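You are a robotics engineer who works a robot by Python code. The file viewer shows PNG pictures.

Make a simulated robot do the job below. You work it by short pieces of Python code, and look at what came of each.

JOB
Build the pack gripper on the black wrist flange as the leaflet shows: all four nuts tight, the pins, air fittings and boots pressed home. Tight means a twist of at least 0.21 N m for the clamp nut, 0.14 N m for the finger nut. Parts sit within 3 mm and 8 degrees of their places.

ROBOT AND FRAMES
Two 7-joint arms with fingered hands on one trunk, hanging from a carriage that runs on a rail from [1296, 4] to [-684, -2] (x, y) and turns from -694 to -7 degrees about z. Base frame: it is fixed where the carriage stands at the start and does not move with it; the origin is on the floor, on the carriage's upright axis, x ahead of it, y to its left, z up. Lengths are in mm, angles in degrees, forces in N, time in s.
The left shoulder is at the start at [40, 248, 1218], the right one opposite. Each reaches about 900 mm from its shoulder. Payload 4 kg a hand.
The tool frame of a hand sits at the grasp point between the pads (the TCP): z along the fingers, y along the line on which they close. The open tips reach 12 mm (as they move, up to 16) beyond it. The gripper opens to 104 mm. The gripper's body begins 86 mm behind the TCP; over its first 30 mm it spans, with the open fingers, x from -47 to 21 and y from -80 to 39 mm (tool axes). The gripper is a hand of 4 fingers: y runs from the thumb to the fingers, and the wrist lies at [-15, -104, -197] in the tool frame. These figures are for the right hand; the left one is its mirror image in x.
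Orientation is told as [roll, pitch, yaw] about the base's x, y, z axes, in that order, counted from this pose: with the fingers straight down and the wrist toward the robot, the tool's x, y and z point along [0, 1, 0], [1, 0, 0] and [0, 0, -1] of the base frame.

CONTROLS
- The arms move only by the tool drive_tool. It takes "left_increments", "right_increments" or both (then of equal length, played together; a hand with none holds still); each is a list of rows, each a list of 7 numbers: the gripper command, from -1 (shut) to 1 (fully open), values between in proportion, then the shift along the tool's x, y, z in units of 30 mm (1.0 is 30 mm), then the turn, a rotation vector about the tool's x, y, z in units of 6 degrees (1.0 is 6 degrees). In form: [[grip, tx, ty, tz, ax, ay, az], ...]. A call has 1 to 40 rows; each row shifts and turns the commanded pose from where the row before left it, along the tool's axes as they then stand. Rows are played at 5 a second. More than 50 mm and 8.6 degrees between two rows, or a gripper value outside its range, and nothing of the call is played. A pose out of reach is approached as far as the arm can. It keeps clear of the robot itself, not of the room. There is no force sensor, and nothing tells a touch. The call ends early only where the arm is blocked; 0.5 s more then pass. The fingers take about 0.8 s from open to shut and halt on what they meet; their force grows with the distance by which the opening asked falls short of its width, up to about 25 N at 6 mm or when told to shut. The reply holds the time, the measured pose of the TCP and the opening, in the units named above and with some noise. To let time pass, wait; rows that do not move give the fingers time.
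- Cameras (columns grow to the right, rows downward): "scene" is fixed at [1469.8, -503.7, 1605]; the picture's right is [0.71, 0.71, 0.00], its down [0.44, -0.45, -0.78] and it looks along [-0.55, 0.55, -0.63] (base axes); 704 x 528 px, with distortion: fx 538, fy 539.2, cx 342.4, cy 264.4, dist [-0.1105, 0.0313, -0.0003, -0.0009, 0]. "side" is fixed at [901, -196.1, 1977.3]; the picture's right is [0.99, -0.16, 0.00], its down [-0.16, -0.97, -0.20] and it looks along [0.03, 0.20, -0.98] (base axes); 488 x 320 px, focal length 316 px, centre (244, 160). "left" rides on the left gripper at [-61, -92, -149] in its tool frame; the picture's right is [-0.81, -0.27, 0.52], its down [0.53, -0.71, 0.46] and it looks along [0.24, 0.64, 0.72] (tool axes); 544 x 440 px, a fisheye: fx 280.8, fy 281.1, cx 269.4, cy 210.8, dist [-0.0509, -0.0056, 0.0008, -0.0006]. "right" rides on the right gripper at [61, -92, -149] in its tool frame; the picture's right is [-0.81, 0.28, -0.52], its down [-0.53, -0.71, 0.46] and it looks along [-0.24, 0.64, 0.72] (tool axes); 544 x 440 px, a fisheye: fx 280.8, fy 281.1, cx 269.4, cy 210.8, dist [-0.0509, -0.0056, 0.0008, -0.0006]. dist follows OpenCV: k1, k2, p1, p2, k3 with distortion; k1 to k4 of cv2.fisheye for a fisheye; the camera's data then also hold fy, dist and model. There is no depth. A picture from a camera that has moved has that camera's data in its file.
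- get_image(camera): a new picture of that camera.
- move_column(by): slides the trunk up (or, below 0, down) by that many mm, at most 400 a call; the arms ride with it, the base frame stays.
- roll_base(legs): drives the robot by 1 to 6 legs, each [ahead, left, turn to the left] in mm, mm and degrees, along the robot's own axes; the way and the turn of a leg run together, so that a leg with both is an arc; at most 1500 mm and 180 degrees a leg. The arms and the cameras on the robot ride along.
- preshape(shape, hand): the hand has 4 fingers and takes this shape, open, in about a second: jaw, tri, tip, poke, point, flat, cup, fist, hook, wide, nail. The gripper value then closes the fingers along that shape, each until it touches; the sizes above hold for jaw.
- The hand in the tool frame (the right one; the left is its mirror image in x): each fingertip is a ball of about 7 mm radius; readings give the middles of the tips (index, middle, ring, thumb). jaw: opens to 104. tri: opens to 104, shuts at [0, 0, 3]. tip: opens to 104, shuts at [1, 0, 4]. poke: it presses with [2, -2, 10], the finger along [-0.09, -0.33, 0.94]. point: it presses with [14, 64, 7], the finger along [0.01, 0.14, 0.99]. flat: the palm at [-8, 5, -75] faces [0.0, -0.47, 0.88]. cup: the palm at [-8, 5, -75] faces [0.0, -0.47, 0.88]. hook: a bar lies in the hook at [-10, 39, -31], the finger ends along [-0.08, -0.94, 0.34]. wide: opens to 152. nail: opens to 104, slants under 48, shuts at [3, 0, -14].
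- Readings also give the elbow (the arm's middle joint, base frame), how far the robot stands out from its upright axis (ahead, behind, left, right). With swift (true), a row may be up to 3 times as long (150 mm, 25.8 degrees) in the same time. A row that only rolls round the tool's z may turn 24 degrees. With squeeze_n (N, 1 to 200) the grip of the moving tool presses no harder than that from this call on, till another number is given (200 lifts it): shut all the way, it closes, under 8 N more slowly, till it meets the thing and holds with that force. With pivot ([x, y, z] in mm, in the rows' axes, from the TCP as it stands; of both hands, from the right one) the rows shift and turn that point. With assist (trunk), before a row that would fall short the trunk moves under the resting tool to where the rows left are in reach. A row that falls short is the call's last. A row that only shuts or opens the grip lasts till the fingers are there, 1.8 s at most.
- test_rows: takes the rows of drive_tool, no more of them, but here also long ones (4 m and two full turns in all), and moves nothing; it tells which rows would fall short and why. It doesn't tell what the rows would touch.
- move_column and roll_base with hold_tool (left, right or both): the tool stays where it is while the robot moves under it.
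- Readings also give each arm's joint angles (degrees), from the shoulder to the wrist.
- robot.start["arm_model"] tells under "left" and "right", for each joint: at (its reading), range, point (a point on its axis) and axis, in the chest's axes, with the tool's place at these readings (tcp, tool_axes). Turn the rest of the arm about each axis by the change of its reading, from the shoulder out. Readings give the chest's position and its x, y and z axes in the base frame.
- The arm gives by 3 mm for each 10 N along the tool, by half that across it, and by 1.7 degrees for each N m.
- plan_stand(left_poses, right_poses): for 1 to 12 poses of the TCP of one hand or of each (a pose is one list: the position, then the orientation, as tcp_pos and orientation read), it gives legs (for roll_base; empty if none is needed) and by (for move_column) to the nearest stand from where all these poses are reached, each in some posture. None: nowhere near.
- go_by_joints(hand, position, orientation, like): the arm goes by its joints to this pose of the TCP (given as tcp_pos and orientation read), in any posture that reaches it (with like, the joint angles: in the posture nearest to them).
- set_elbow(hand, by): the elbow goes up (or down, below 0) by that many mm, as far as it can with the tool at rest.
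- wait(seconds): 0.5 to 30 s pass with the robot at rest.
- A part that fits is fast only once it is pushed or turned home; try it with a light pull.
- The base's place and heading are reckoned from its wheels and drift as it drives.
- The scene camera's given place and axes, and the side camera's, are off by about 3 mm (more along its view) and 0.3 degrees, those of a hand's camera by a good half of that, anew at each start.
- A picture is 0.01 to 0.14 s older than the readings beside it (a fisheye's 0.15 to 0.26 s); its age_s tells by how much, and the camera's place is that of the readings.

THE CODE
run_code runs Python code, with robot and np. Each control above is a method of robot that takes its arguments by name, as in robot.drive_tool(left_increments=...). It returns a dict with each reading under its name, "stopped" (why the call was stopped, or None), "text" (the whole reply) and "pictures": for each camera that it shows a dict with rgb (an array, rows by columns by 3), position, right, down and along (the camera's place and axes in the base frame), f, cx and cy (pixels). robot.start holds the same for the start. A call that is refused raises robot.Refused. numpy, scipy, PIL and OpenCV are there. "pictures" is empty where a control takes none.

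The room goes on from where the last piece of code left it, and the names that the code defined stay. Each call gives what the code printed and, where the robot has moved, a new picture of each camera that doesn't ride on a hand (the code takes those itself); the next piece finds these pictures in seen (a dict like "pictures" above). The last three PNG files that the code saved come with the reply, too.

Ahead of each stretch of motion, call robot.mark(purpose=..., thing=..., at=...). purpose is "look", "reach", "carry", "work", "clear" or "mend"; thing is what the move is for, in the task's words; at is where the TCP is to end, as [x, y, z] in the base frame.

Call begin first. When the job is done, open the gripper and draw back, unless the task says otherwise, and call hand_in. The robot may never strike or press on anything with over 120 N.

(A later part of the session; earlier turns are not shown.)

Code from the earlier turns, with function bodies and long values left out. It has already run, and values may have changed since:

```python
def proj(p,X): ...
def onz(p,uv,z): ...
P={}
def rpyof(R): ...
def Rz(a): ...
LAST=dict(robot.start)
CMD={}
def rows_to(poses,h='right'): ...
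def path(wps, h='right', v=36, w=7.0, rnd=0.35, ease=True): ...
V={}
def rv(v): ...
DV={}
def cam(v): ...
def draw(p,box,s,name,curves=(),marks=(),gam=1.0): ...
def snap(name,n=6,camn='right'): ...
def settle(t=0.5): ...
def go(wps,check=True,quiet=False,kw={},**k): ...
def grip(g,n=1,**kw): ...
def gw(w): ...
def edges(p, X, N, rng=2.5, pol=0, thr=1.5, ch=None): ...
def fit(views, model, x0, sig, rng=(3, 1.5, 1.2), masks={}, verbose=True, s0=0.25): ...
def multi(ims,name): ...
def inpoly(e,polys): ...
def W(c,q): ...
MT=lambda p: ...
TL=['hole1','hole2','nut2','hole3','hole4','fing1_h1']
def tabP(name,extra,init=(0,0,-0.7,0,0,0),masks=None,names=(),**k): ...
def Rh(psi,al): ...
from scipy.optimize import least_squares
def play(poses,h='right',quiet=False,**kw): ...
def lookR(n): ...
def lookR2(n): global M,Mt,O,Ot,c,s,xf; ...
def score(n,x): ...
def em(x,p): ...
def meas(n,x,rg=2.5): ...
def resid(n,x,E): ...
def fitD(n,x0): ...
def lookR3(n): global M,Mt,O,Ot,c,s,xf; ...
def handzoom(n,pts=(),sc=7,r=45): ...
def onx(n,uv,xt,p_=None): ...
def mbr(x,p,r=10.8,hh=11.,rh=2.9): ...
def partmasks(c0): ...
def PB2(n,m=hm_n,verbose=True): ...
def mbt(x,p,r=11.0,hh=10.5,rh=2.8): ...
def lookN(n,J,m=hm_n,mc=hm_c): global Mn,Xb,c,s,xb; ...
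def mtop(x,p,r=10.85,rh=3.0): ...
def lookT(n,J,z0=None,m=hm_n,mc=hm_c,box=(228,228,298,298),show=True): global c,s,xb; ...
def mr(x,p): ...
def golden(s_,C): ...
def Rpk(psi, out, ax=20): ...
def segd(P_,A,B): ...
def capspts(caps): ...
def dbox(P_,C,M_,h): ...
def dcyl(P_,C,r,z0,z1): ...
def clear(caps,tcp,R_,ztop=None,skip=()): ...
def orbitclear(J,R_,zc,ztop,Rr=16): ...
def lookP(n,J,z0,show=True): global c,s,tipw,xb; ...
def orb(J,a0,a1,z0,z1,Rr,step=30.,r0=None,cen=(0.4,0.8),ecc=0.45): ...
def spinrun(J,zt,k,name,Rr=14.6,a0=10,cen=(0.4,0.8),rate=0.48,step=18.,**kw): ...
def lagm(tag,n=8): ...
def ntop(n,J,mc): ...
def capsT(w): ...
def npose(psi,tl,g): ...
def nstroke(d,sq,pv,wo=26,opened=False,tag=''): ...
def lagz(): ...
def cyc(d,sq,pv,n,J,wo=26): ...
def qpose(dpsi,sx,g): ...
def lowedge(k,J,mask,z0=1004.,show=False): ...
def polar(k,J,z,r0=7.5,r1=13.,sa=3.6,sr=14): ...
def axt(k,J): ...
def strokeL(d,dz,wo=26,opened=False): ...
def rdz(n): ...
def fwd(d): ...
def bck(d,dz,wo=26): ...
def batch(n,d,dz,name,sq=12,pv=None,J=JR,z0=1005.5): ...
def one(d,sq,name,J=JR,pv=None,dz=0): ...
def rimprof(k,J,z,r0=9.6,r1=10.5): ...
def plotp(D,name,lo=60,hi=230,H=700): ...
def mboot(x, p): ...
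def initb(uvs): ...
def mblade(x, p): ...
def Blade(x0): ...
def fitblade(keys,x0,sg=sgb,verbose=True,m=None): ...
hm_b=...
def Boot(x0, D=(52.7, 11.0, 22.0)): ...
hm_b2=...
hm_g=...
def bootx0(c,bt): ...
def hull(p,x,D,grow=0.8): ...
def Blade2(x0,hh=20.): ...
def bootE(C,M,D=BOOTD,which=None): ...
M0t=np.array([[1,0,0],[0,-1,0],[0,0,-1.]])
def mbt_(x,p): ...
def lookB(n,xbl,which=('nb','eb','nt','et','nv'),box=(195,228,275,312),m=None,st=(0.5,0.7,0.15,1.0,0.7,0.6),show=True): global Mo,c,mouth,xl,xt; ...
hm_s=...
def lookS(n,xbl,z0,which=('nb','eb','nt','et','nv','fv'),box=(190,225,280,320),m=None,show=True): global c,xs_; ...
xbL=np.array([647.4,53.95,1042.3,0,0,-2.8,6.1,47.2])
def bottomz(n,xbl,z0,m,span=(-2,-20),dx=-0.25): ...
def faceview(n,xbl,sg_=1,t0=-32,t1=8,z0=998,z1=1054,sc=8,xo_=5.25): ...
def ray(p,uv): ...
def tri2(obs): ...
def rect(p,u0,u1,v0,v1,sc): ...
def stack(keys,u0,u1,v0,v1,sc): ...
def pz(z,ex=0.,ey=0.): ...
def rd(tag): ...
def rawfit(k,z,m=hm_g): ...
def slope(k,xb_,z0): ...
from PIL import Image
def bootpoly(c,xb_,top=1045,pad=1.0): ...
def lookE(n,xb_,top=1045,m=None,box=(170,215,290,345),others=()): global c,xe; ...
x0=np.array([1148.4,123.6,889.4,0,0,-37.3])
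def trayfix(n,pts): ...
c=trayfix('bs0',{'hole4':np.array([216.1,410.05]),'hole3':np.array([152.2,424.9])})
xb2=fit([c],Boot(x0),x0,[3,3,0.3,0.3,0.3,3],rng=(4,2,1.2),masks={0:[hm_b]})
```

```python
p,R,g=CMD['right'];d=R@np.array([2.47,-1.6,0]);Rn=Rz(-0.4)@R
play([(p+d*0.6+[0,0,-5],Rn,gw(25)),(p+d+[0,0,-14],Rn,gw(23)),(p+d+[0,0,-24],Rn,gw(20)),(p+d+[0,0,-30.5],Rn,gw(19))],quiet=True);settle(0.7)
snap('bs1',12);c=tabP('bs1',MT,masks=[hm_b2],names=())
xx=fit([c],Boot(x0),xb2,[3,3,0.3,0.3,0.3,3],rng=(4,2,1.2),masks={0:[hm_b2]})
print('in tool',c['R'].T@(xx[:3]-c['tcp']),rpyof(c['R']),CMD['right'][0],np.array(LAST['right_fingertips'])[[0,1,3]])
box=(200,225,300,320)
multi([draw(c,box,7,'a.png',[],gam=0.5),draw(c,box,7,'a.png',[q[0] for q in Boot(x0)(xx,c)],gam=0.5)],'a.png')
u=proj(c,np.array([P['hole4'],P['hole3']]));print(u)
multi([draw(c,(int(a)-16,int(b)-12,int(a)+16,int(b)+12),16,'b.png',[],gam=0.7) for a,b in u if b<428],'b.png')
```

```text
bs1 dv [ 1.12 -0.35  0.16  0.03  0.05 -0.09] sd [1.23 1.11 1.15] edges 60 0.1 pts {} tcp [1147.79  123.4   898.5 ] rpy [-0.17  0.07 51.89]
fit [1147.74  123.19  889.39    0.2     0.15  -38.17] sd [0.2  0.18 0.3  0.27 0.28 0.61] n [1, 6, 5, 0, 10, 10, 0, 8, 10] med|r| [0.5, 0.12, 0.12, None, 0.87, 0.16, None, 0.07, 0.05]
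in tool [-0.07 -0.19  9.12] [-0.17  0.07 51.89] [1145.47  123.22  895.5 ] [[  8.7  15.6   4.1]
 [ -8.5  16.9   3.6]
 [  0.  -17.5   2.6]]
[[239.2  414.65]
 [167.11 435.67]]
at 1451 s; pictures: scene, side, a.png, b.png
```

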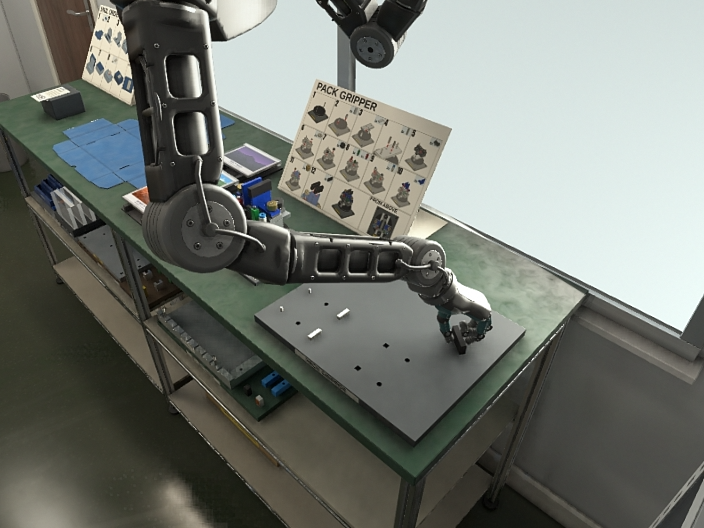

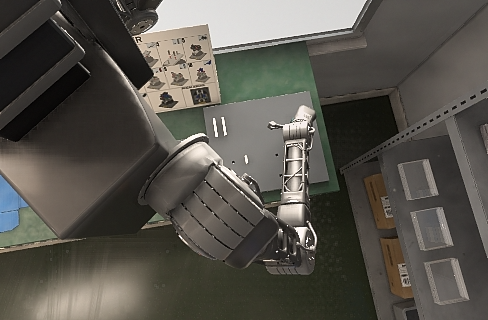

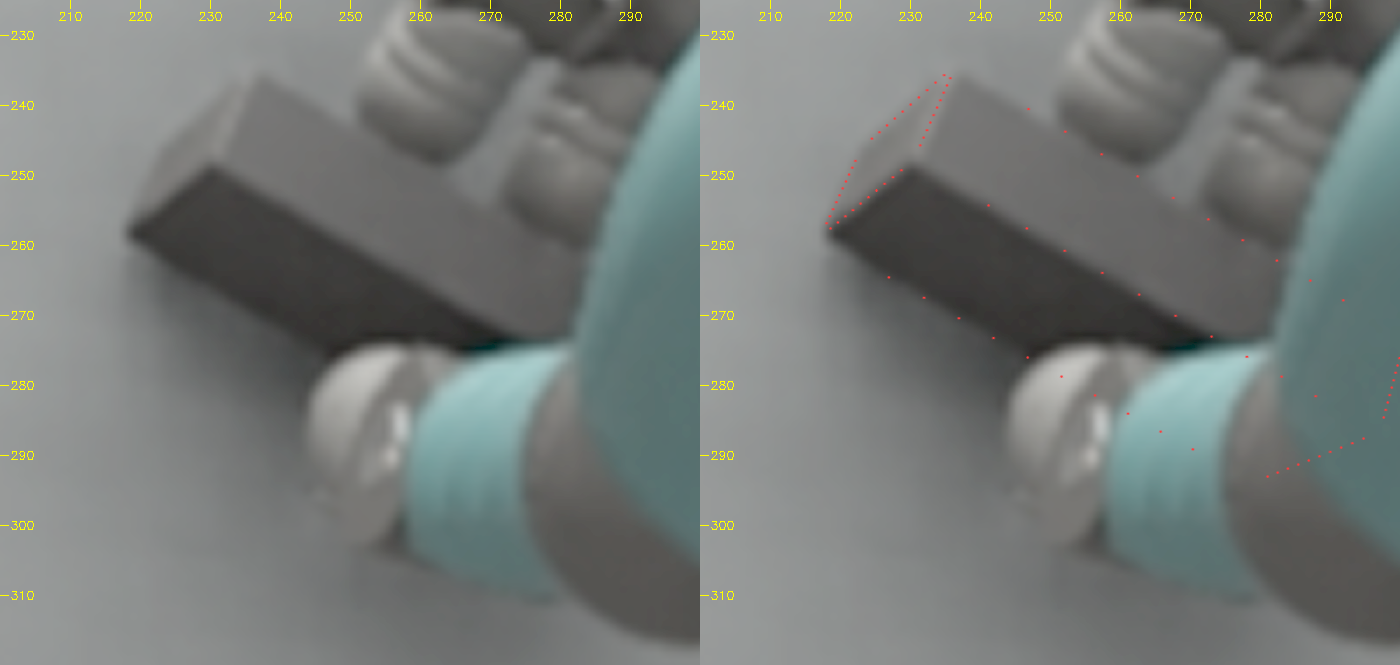

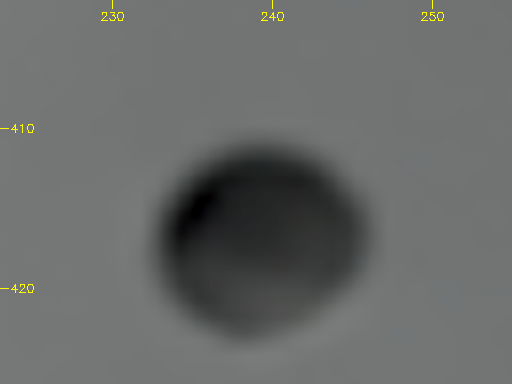

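```python
c=trayfix('bs1',{'hole4':np.array([239.3,416.95])})
xx=fit([c],Boot(x0),xb2,[3,3,0.3,0.3,0.3,3],rng=(4,2,1.2),masks={0:[hm_b2]});it=c['R'].T@(xx[:3]-c['tcp']);print('in tool',it)
grip(gw(6.5),1,squeeze_n=7);settle(0.5)
snap('bs2',12)
robot.mark(purpose='carry',thing='second black boot',at=[647.4,54,1054])
p,R,g=CMD['right']
play([(p+[0,0,z],R,g) for z in (4,12,24)],quiet=True);settle(0.6);snap('bs3',12)
DV['bs2']=DV['bs1'].copy();DV['bs3']=DV['bs1'].copy()
for n in ('bs2','bs3'):
    c=dict(cam(n),which=['nb','eb','nt','et','nv'])
    xt=fit([c],mbt_,np.r_[it,0,0,0],(0.7,0.9,0.1,1.0,0.7,0.8),rng=(2.5,1.3,1.0),masks={0:[hm_g]});print(np.array(V[n]['tips'])[[0,1,3]].tolist())
print(LAST['right_grip_width']);c.pop('which')
multi([draw(c,box,7,'a.png',[],gam=0.5),draw(c,box,7,'a.png',[q[0] for q in mbt_(xt,c)],gam=0.5)],'a.png')
```

```text
bs1 dv [ 2.17  0.83 -1.    0.02  0.05 -0.08] sd [0.17 0.13 0.14] tcp [1148.83  124.58  897.35] {'hole4': array([-0.19, -0.04])}
fit [1148.18  123.98  889.39    0.23    0.15  -38.31] sd [0.2  0.18 0.3  0.27 0.28 0.61] n [1, 6, 5, 0, 10, 10, 0, 8, 10] med|r| [0.7, 0.14, 0.08, None, 0.77, 0.17, None, 0.06, 0.06]
in tool [ 0.16 -0.87  7.96]
fit [ 0.04 -1.51  7.96  1.2   0.66 -0.8 ] sd [0.13 0.16 0.1  0.3  0.52 0.48] n [24, 9, 21, 5, 14] med|r| [0.09, 0.47, 0.08, 0.88, 0.08]
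[[9.3, 12.0, 3.1], [-9.7, 12.3, 2.4], [-0.2, -12.3, 2.6]]
fit [-0.12 -1.45  7.96  1.08  0.66 -1.3 ] sd [0.14 0.15 0.1  0.3  0.52 0.49] n [24, 10, 21, 6, 14] med|r| [0.1, 0.62, 0.1, 1.05, 0.11]
[[9.3, 12.0, 3.1], [-9.7, 12.3, 2.4], [-0.2, -12.3, 2.6]]
11.9
at 1454 s; pictures: scene, side, a.png
```

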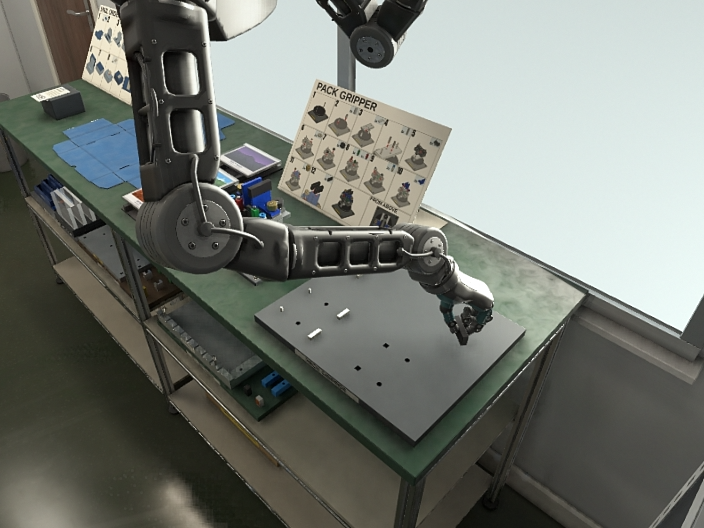

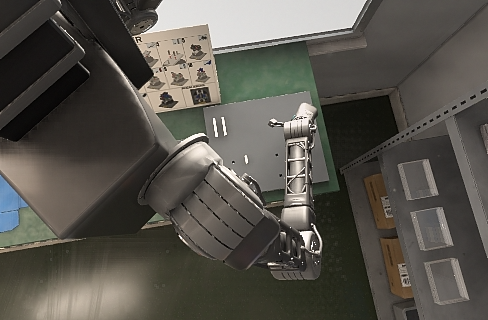

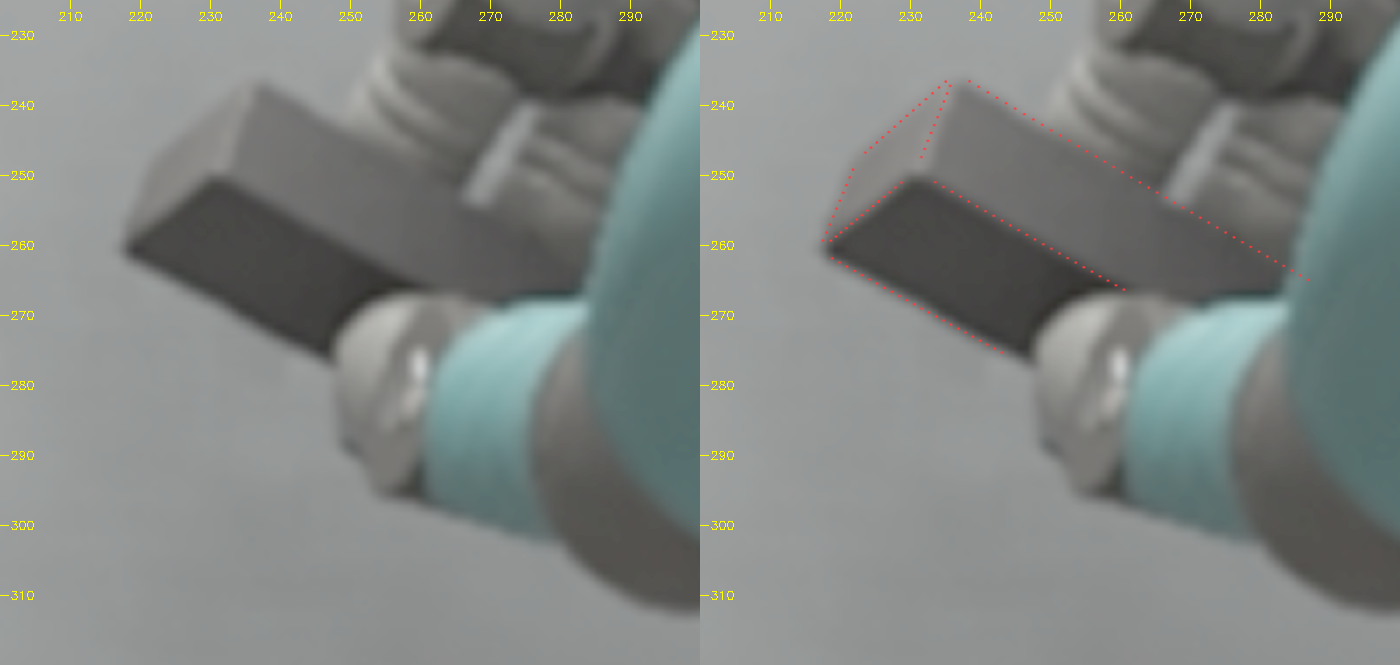

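```python
xt2=xt.copy()
for n in ('c2','c3','c4','c5','c6','c7'):
    c=dict(cam(n),which=['nb','eb','nt','et','nv'])
    x_=fit([c],mbt_,np.r_[0,-1,8.4,0,0,0],(0.7,0.9,0.1,1.0,0.7,0.8),rng=(2.5,1.3,1.0),masks={0:[hm_g]},verbose=False)
    Mo=c['R']@rv(x_[3:6]+[1.0,0.2,0])@M0t;mo=W(c,x_[:3])-11*Mo[:,2];print(n,x_,mo-xbL[:3],round((np.degrees(np.arctan2(Mo[1,0],Mo[0,0]))-xbL[5]+180)%180-90,1))
xt=xt2.copy()
p,R,g=CMD['right'];R3=Rh(176.6,0);ps0=rpyof(R)[2]
wps=[(np.array([1110,118,975.]),Rh(ps0+14,0),g),(np.array([820,72,1088.]),Rh(138,0),g),(np.array([660,53,1088.]),Rh(172,0),g),(np.array([646.2,52.5,1080.]),R3,g),(np.array([646.2,52.5,1069.5]),R3,g)]
ps=path(wps,v=30);print(len(ps),robot.test_rows(right_increments=rows_to(ps))['text'][:300])
```

```text
c2 [-0.08 -2.    8.41 -1.61  0.22 -0.81] [ 403.21 -122.64 -140.76] -17.4
c3 [-0.17 -2.09  8.41 -0.34 -0.07 -0.83] [-0.8  -0.47  8.67] 0.1
c4 [-0.43 -2.47  8.41  0.48 -1.05 -0.12] [0.99 0.4  3.6 ] -1.4
c5 [-0.42 -2.47  8.41  0.56 -1.15  0.  ] [0.39 0.39 1.45] -1.5
c6 [-0.68 -2.73  8.41 -1.14 -0.84 -0.9 ] [-0.    0.07 -2.72] -0.6
c7 [ 0.12 -2.78  8.41 -1.57 -0.09 -1.03] [ 0.01 -0.23 -9.1 ] -0.5
21 every row is in reach
right fingertips at the last pose, as now bent (base frame): [[636.0, 47.0, 1069.0], [636.0, 65.0, 1069.0], [653.0, 80.0, 1137.0], [659.0, 54.0, 1070.0]]
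at 1454 s; pictures: scene, side
```

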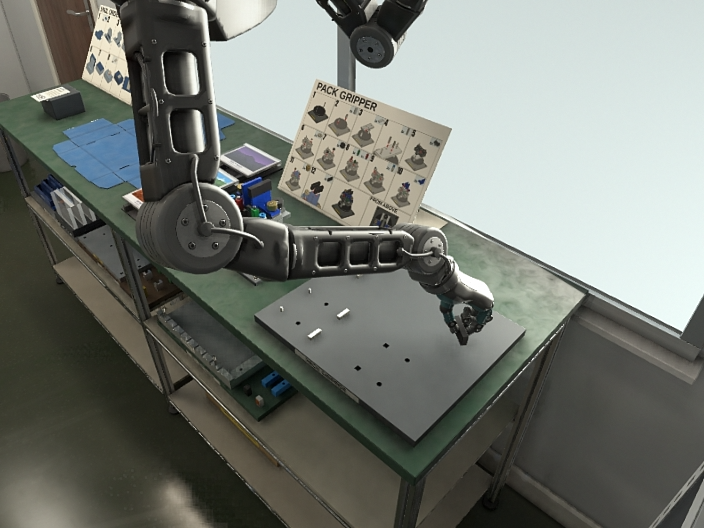

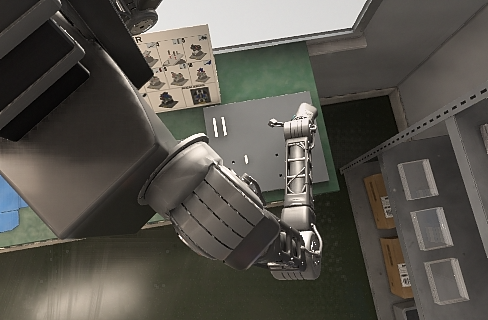

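```python
go(wps,v=30);settle(0.8)
_pm=partmasks
def PBm(c0): return [bootpoly(c0,np.r_[673.2,56.5,0,0,0,-1.7],1045.3,1.5)]
def partmasks(c0): return list(_pm(c0))+PBm(c0)
lookB.dv=DV['c4'].copy()
lookB('bs4',xbL)
```

```text
t 1458.6 tcp [ 645.7    55.01 1071.94] rpy [ -0.02   0.24 176.44] err [-0.5   2.51  2.44] [ 0.01 -0.24 -0.16] w 11.8 q [21.2, 21.5, -98.7, 123.2, 41.0, -69.5, -40.4] Lelb [711.5, 366.3, 1286.1] chest z 1541.1
  tips [[7.9, 10.0, 2.6], [-9.0, 11.0, 3.3], [-24.5, -3.5, -64.7], [-0.9, -11.6, 2.0]]
bs4 tcp [ 645.58   53.41 1070.86] in tool [-0.4  -1.74  7.97  0.33 -0.18 -1.42] blade [ 648.15   53.73 1042.29   -0.      0.02   -2.46] 
  mouth-blade [-0.51 -0.04  9.61] dyaw 0.3 up [-1.46  0.06] read-ctl [-1.56 -0.35  0.44] [[7.9, 10.0, 2.6], [-9.0, 11.0, 3.3], [-0.9, -11.6, 2.0]] 11.8
at 1459 s; pictures: scene, side, a.png
```

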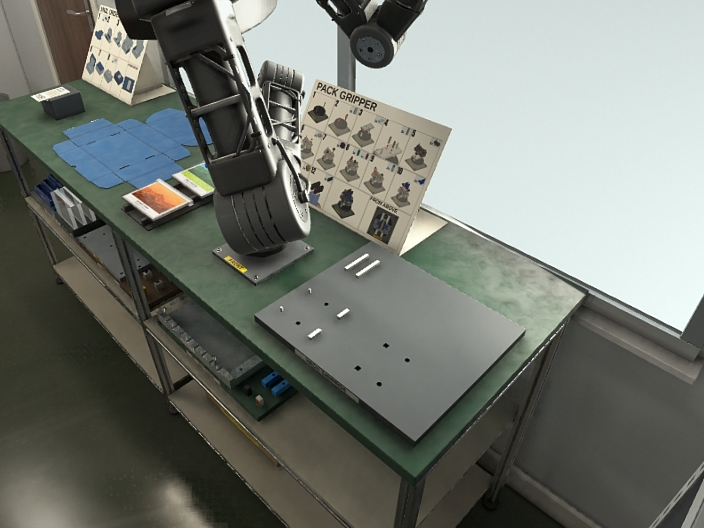

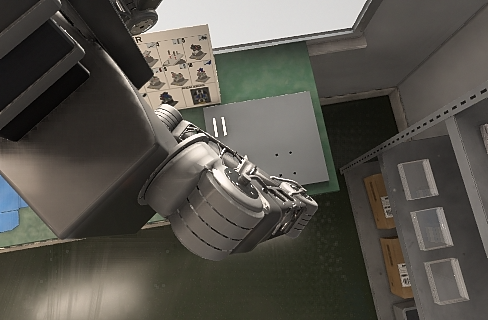

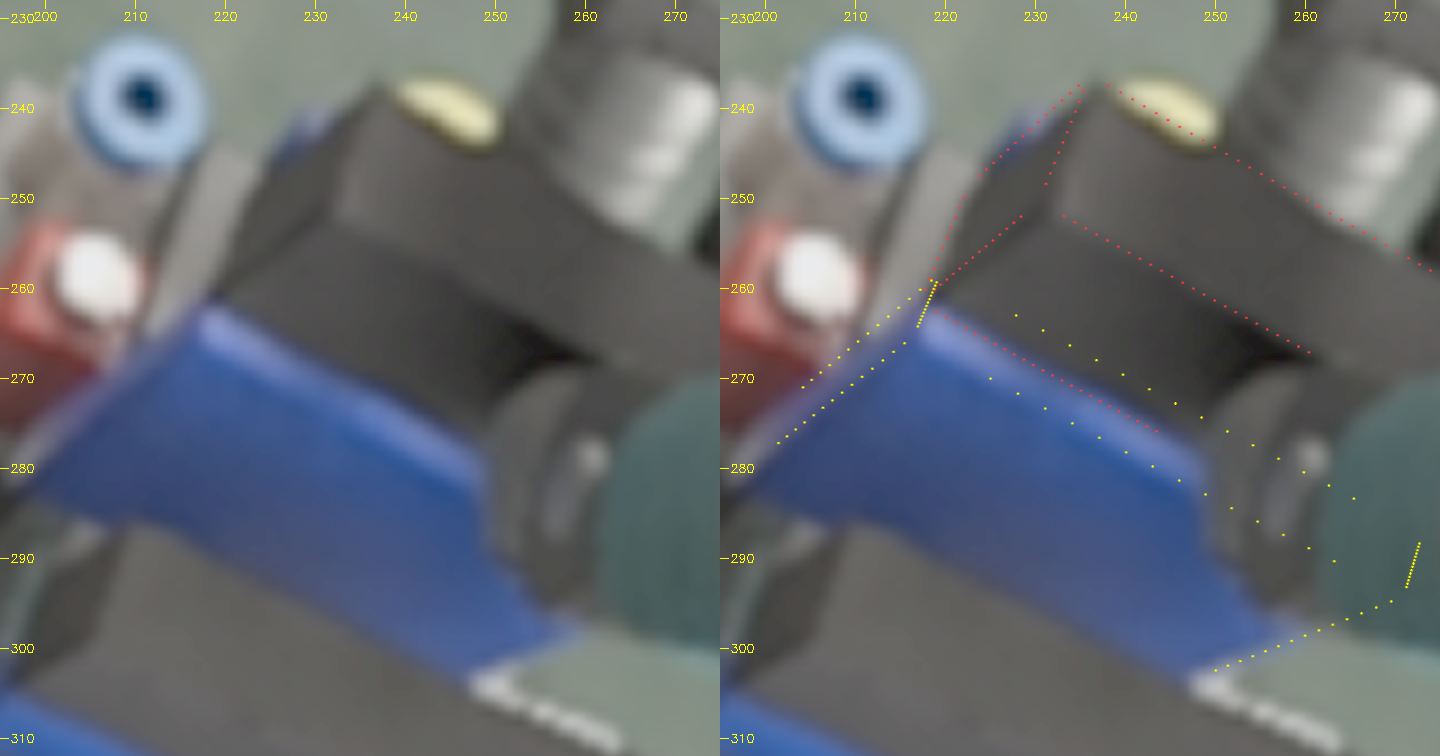

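```python
p,R,g=CMD['right']
play([(p+[0,0.1,-4],R,g),(p+[0,0.2,-7.5],R,g)],quiet=True);settle(0.7)
lookB('bs5',xbL);print(slope('bs5',xbL,1044.3),slope('c5',xbL,1043.8))
ims=[]
for n in ('c5','bs5'):
    ims.append(faceview(n,xbL,z0=1020,z1=1070,sc=12))
Image.fromarray(np.concatenate(ims,1)).save('b.png')
```

```text
bs5 tcp [ 645.27   53.43 1063.74] in tool [-0.68 -1.36  7.96 -1.76 -0.58 -1.92] blade [ 647.3    53.82 1042.3     0.08   -0.04   -2.55] 
  mouth-blade [-0.68  0.3   2.48] dyaw 0.9 up [ 0.49 -0.43] read-ctl [ 0.13 -0.4  -0.13] [[7.9, 10.0, 2.6], [-10.0, 10.7, 1.9], [0.0, -11.5, 2.2]] 12.4
(np.float64(-1.1), array([1067.8, 1067.6, 1068. ])) (np.float64(3.1), array([1066. , 1065.6, 1065.4]))
at 1461 s; pictures: scene, side, a.png, b.png
```

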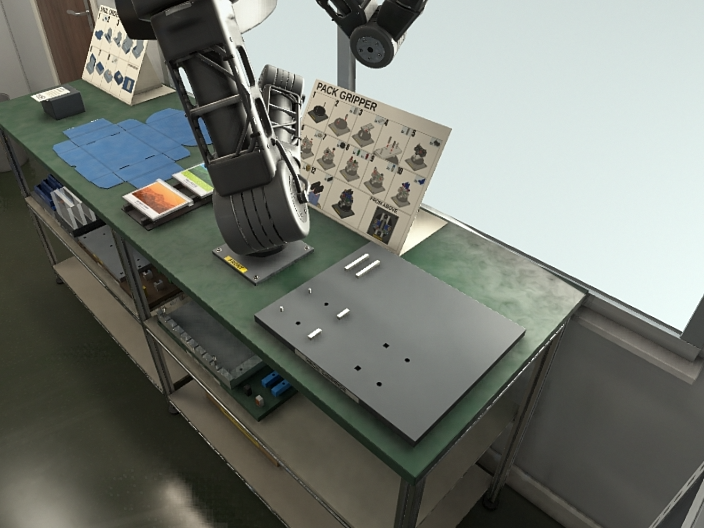

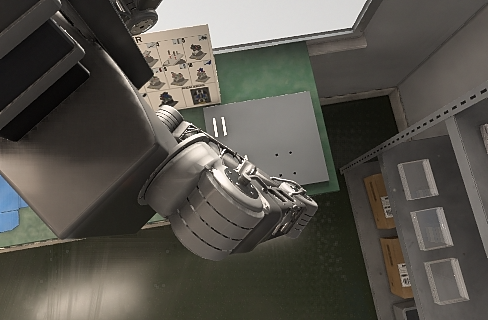

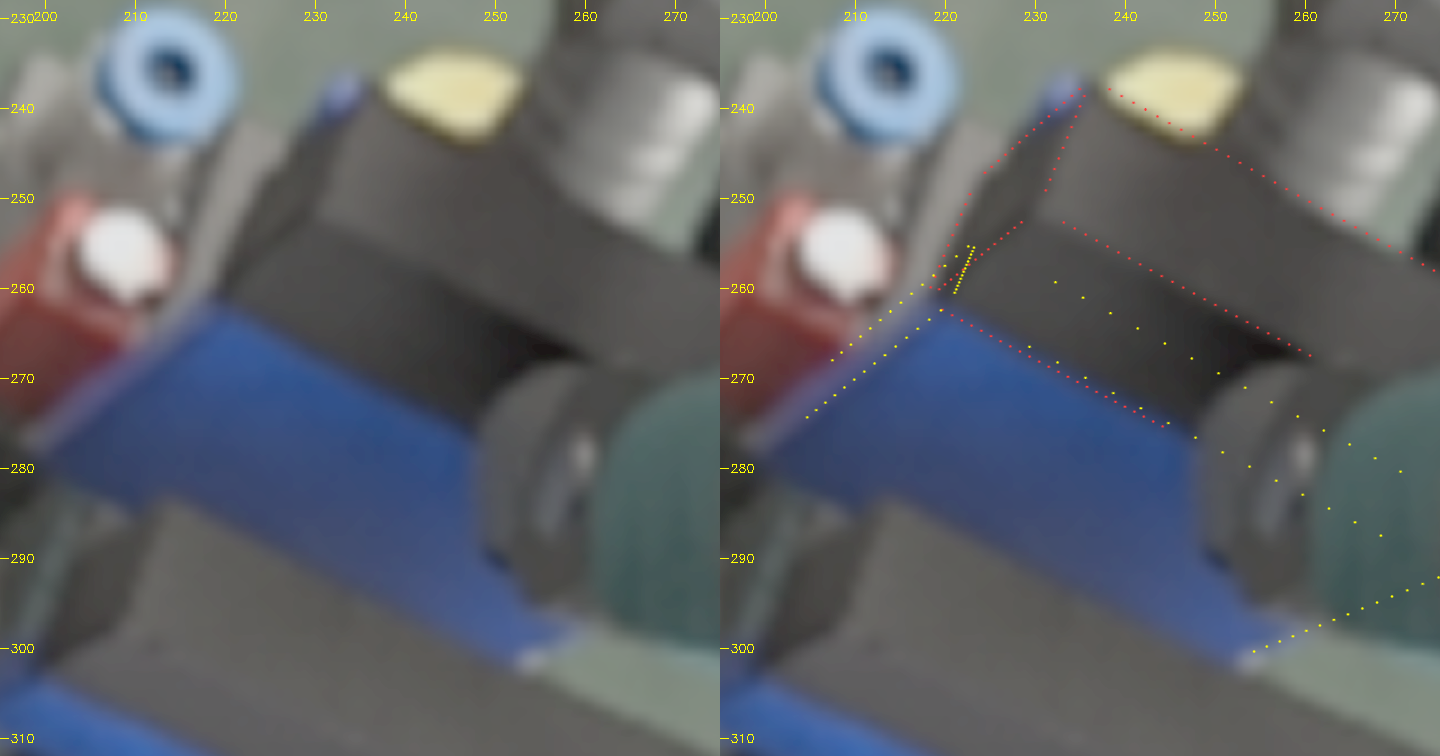

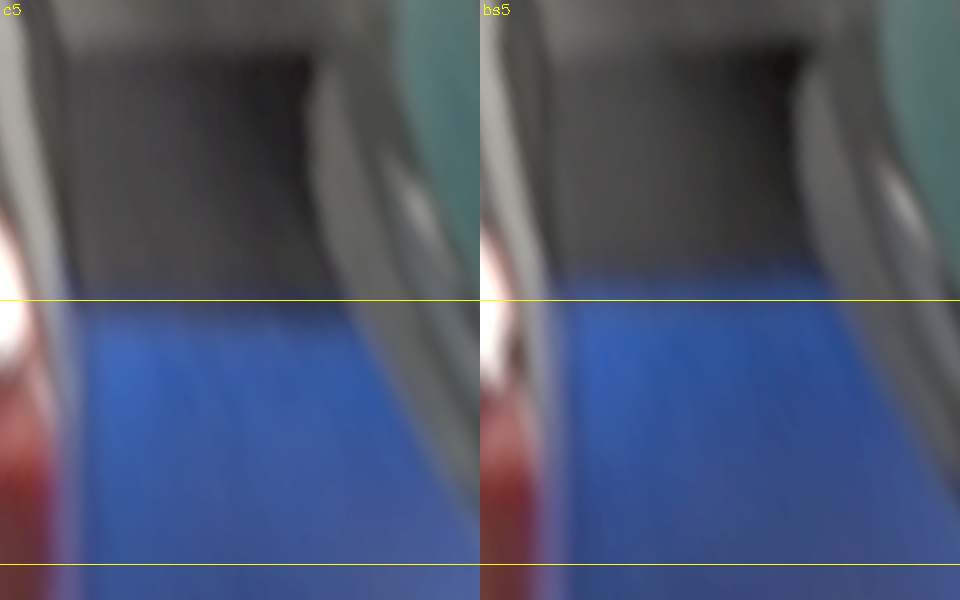

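```python
p,R,g=CMD['right'];Rn=Rz(-0.3)@R
play([(p+[0.35,-0.1,-1.6],Rn,g),(p+[0.35,-0.1,-3.2],Rn,g),(p+[0.35,-0.1,-4.8],Rn,g)],quiet=True);settle(0.7)
lookB('bs6',xbL);print(slope('bs6',xbL,1040.5),CMD['right'][0])
```

```text
bs6 tcp [ 645.68   53.57 1057.93] in tool [-0.64 -1.41  7.95 -0.27  0.83 -1.66] blade [ 647.3    53.8  1042.3     0.06   -0.03   -2.54] 
  mouth-blade [ 0.    0.14 -3.31] dyaw 0.6 up [-0.81  0.98] read-ctl [-0.6  -0.9  -1.48] [[8.2, 8.7, 2.9], [-9.3, 10.2, 3.6], [-0.7, -11.6, 1.9]] 10.6
(np.float64(3.1), array([1061.6, 1061.2, 1060.9])) [ 646.55   52.6  1057.2 ]
at 1463 s; pictures: scene, side, a.png
```

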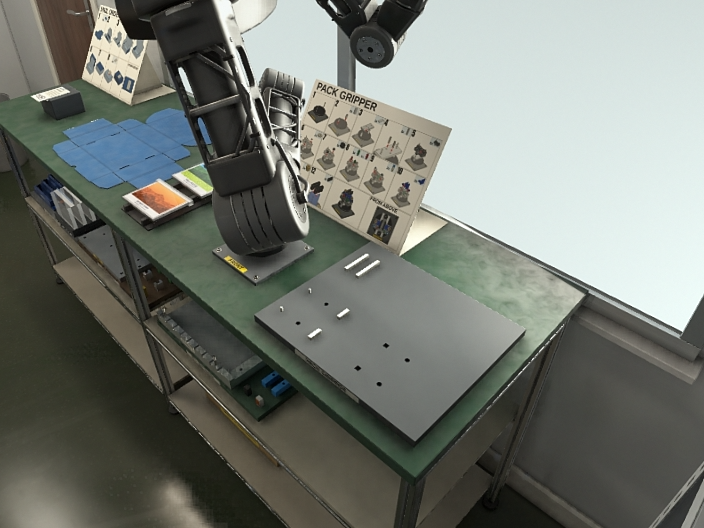

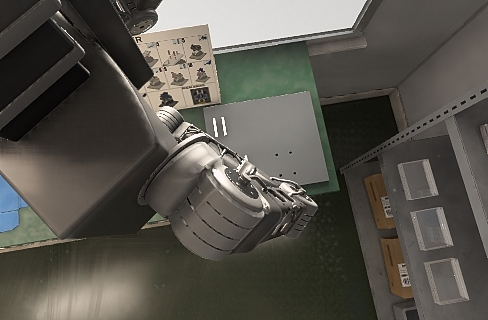

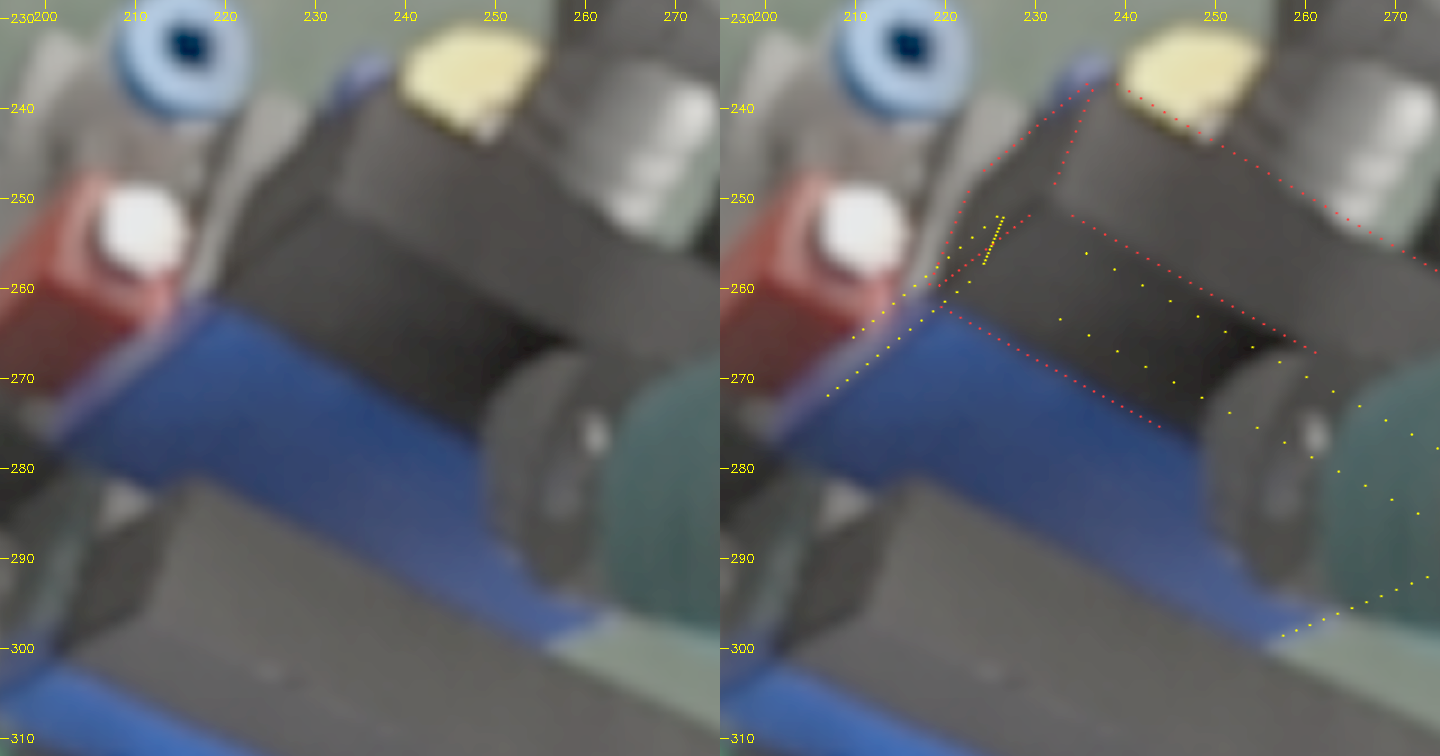

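```python
p,R,g=CMD['right']
play([(p+[0,0,-2.1],R,g),(p+[0,0,-4.2],R,g)],quiet=True);settle(0.6)
lookB('bs7',xbL);print(slope('bs7',xbL,1035.5),CMD['right'][0])
```

```text
bs7 tcp [ 645.47   53.78 1054.1 ] in tool [-0.73 -1.5   7.95 -0.12  0.84 -1.42] blade [ 647.34   53.88 1042.3     0.01   -0.     -2.5 ] 
  mouth-blade [-0.16  0.26 -7.15] dyaw 0.1 up [-0.85  1.28] read-ctl [-0.35 -0.87  0.11] [[8.2, 8.7, 2.9], [-9.3, 10.2, 3.6], [-0.7, -11.6, 1.9]] 10.6
(np.float64(3.4), array([1058.2, 1058. , 1057.5])) [ 646.55   52.6  1053.  ]
at 1464 s; pictures: scene, side, a.png
```

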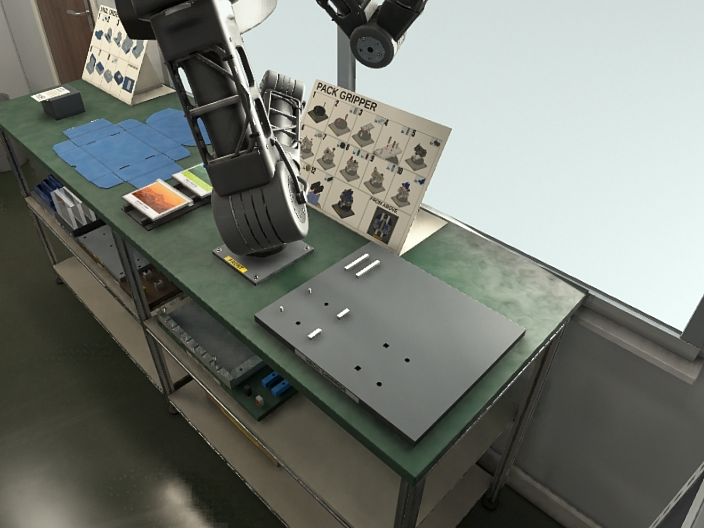

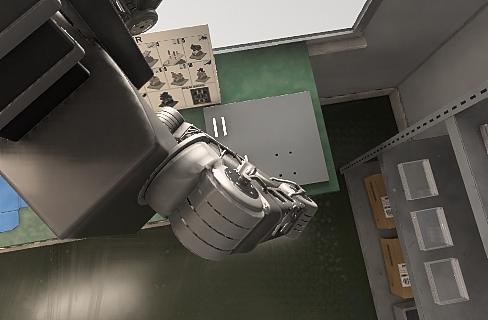

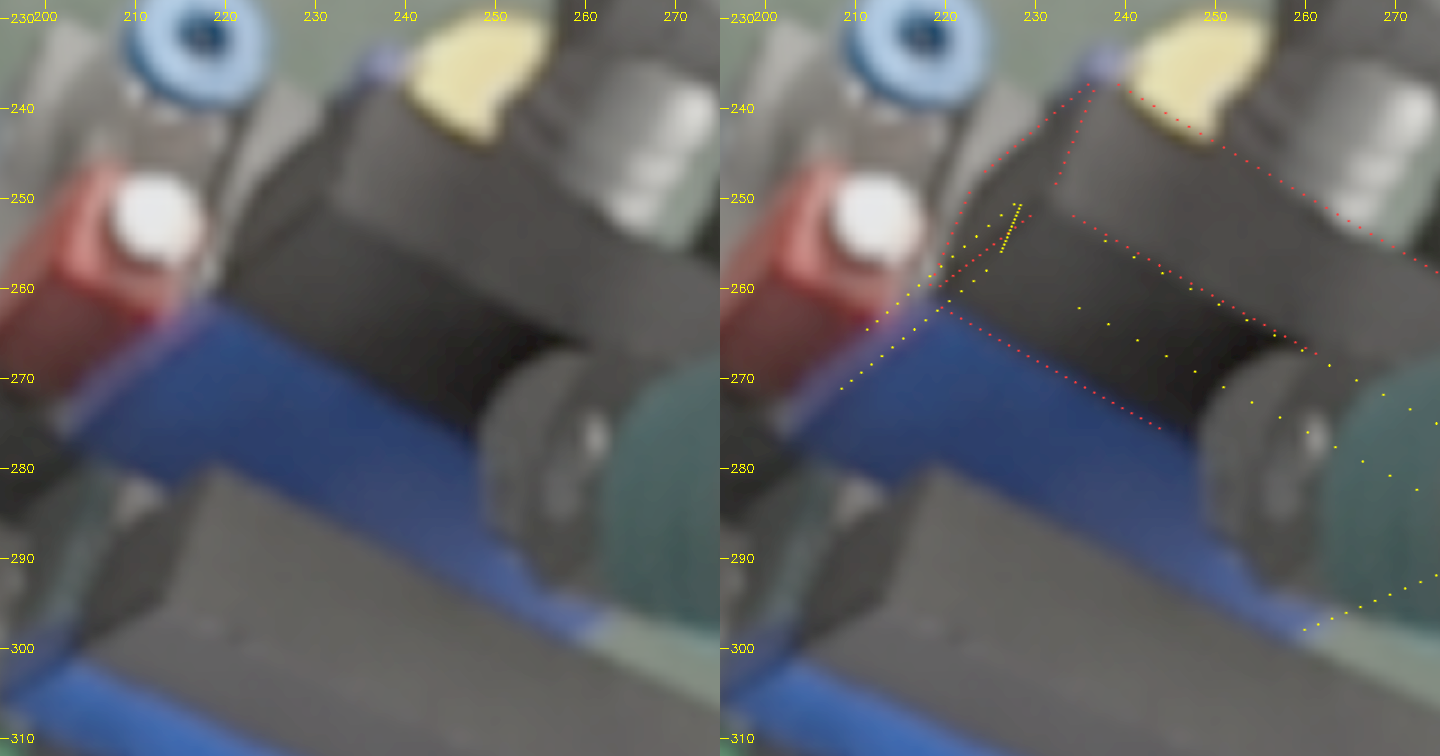

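```python
p,R,g=CMD['right']
play([(p+[1.2,0.1,-0.9],R,gw(15))]*2,quiet=True);settle(0.7)
lookS('bs8',xbL,1046,m=hm_g);print(bottomz('bs8',xbL,1024,hm_g))
```

```text
bs8 tcp [ 647.     53.79 1053.13] boot top [ 647.16   54.26 1047.52    0.66   -0.04   -2.27] in tool [-0.5  -0.13  5.61] read-ctl [ 0.17 -0.49  1.55] [[9.3, 12.8, 3.7], [-9.1, 14.1, 2.4], [0.2, -13.7, 1.7]] 15.7
1049.83
at 1466 s; pictures: scene, side, a.png
```

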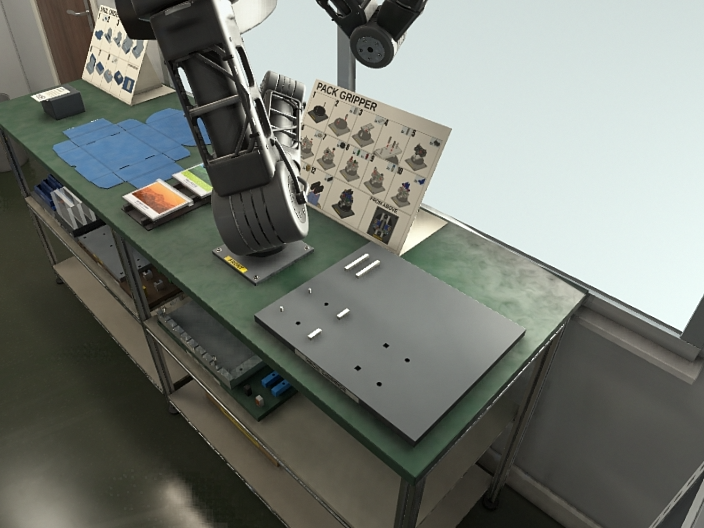

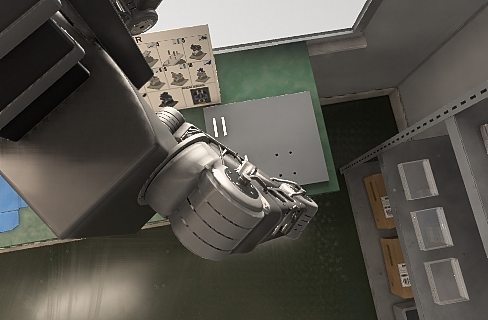

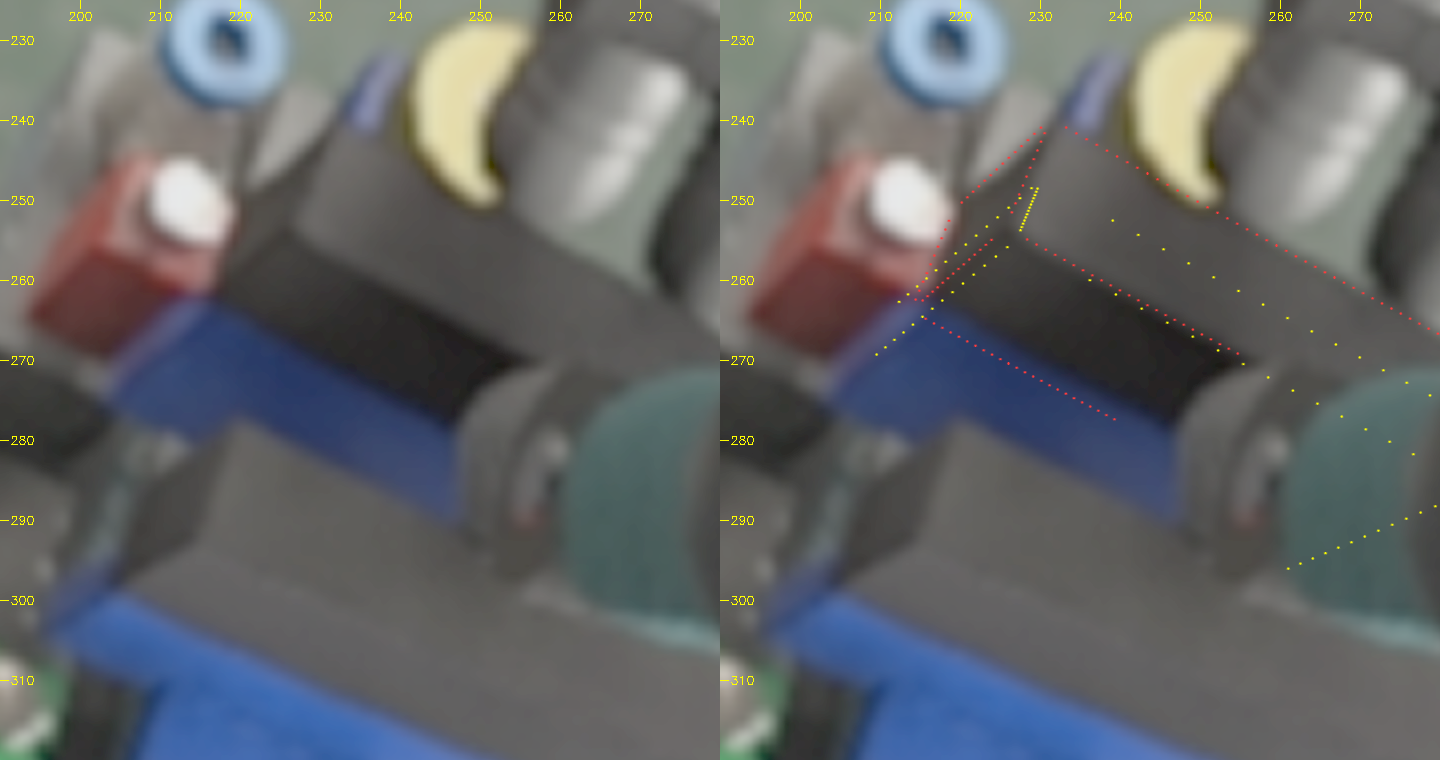

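```python
lookS('bs9',xbL,1050,m=hm_g);print(bottomz('bs9',xbL,1028,hm_g),bottomz('bs8',xbL,1028,hm_g),slope('bs9',xbL,1028))
```

```text
bs9 tcp [ 647.03   53.81 1053.12] boot top [ 647.18   54.24 1050.1     0.12   -0.16   -2.84] in tool [-0.45 -0.12  3.02] read-ctl [ 0.17 -0.49  1.55] [[9.3, 12.8, 3.7], [-9.1, 14.1, 2.4], [0.2, -13.7, 1.7]] 15.7
1050.15 1050.23 (np.float64(1.2), array([1050.5, 1050.2, 1050.3]))
at 1466 s; pictures: scene, side, a.png
```

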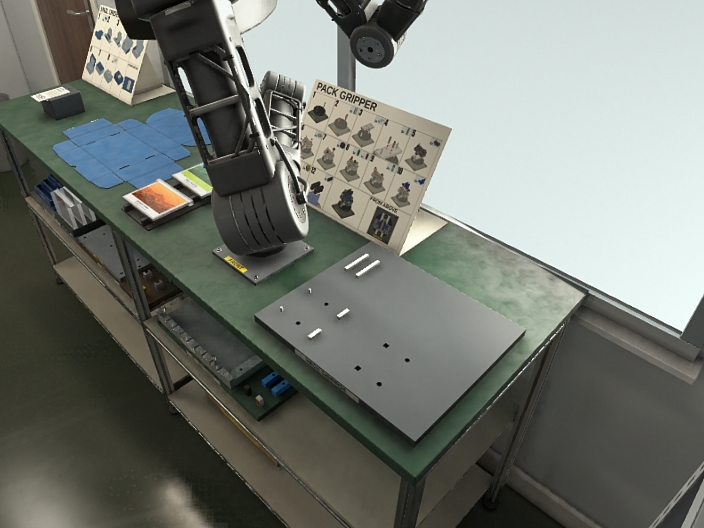

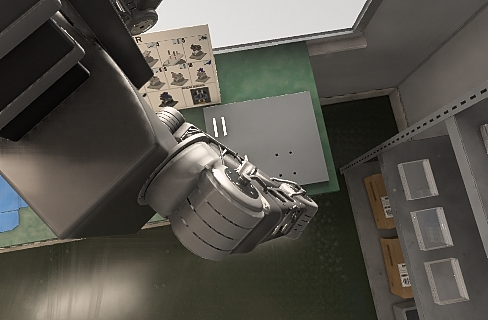

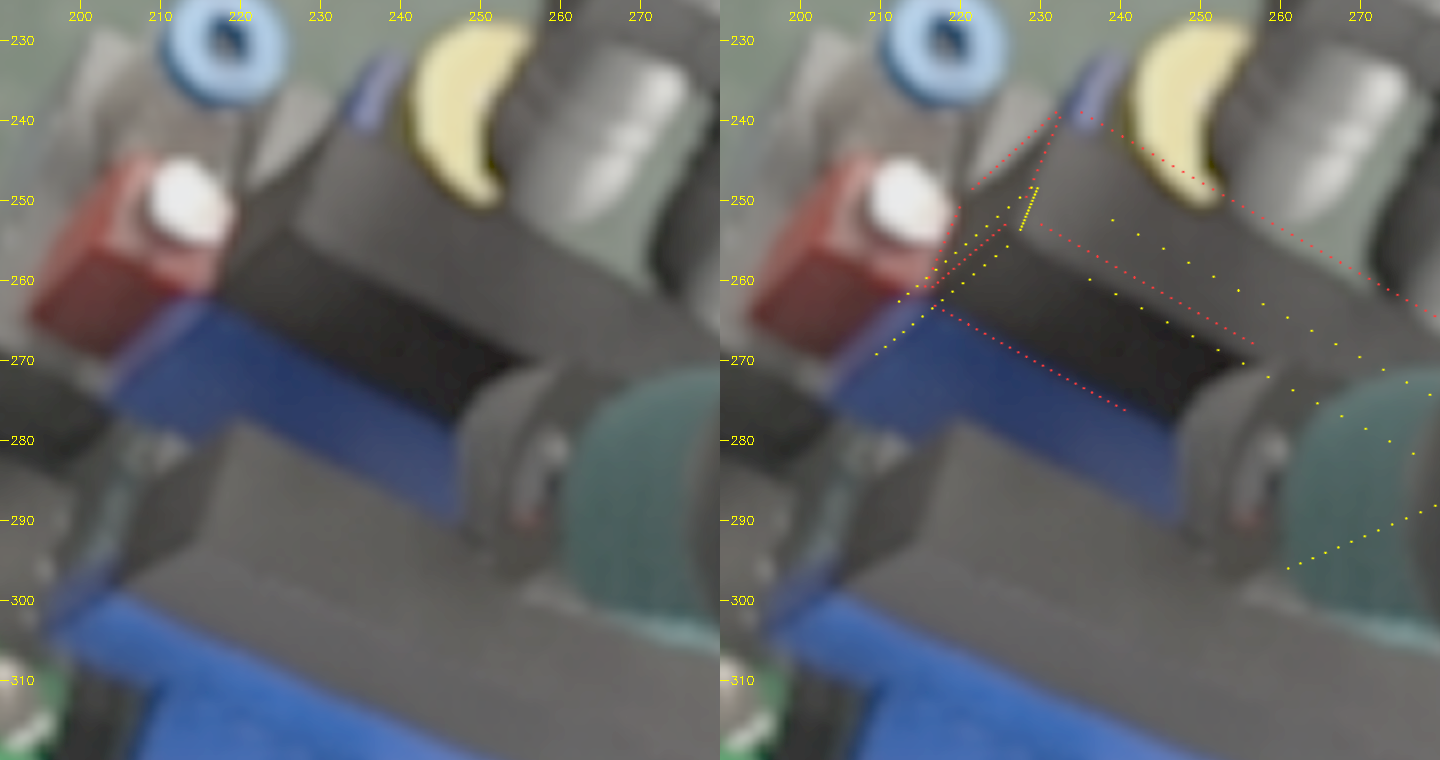

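```python
robot.mark(purpose='work',thing='second black boot',at=[647.2,54,1054.5])
p,R,g=CMD['right'];print(p)
q=np.array([647.9,52.8,1063.5])
play([(p+[0.1,0,4.5],R,g),(np.r_[q[:2],1061.0],R,g),(q,R,-1)],quiet=True,squeeze_n=12);grip(-1);settle(0.6)
lookS('bt0',xbL,1050);print(bottomz('bt0',xbL,1028,hm_s))
p,R,g=CMD['right']
play([(p+[0,0,-3],R,g),(p+[-0.1,0,-6],R,g),(p+[-0.2,0,-8.5],R,g)],quiet=True,squeeze_n=200);settle(0.6)
lookS('bt1',xbL,1047);print(bottomz('bt1',xbL,1025,hm_s),CMD['right'][0])
```

```text
[ 647.75   52.7  1052.1 ]
bt0 tcp [ 646.65   53.99 1064.42] boot top [ 647.21   54.23 1044.31    0.03    0.75   -2.11] in tool [-0.34 -0.5  20.11] read-ctl [-0.05  0.18 -0.01] [[7.7, 5.2, 2.8], [-10.1, 2.4, 3.9], [-0.2, -2.7, 1.8]] 0.0
1045.78
bt1 tcp [ 646.72   54.   1056.25] boot top [ 647.17   54.2  1044.19    0.15    0.65   -2.3 ] in tool [-0.25 -0.43 12.06] read-ctl [0.88 0.28 0.82] [[6.1, 0.9, 1.7], [-9.7, -6.9, -1.8], [0.0, 12.7, -4.0]] 0.0
1045.09 [ 647.7   52.8 1055. ]
at 1470 s; pictures: scene, side, a.png
```

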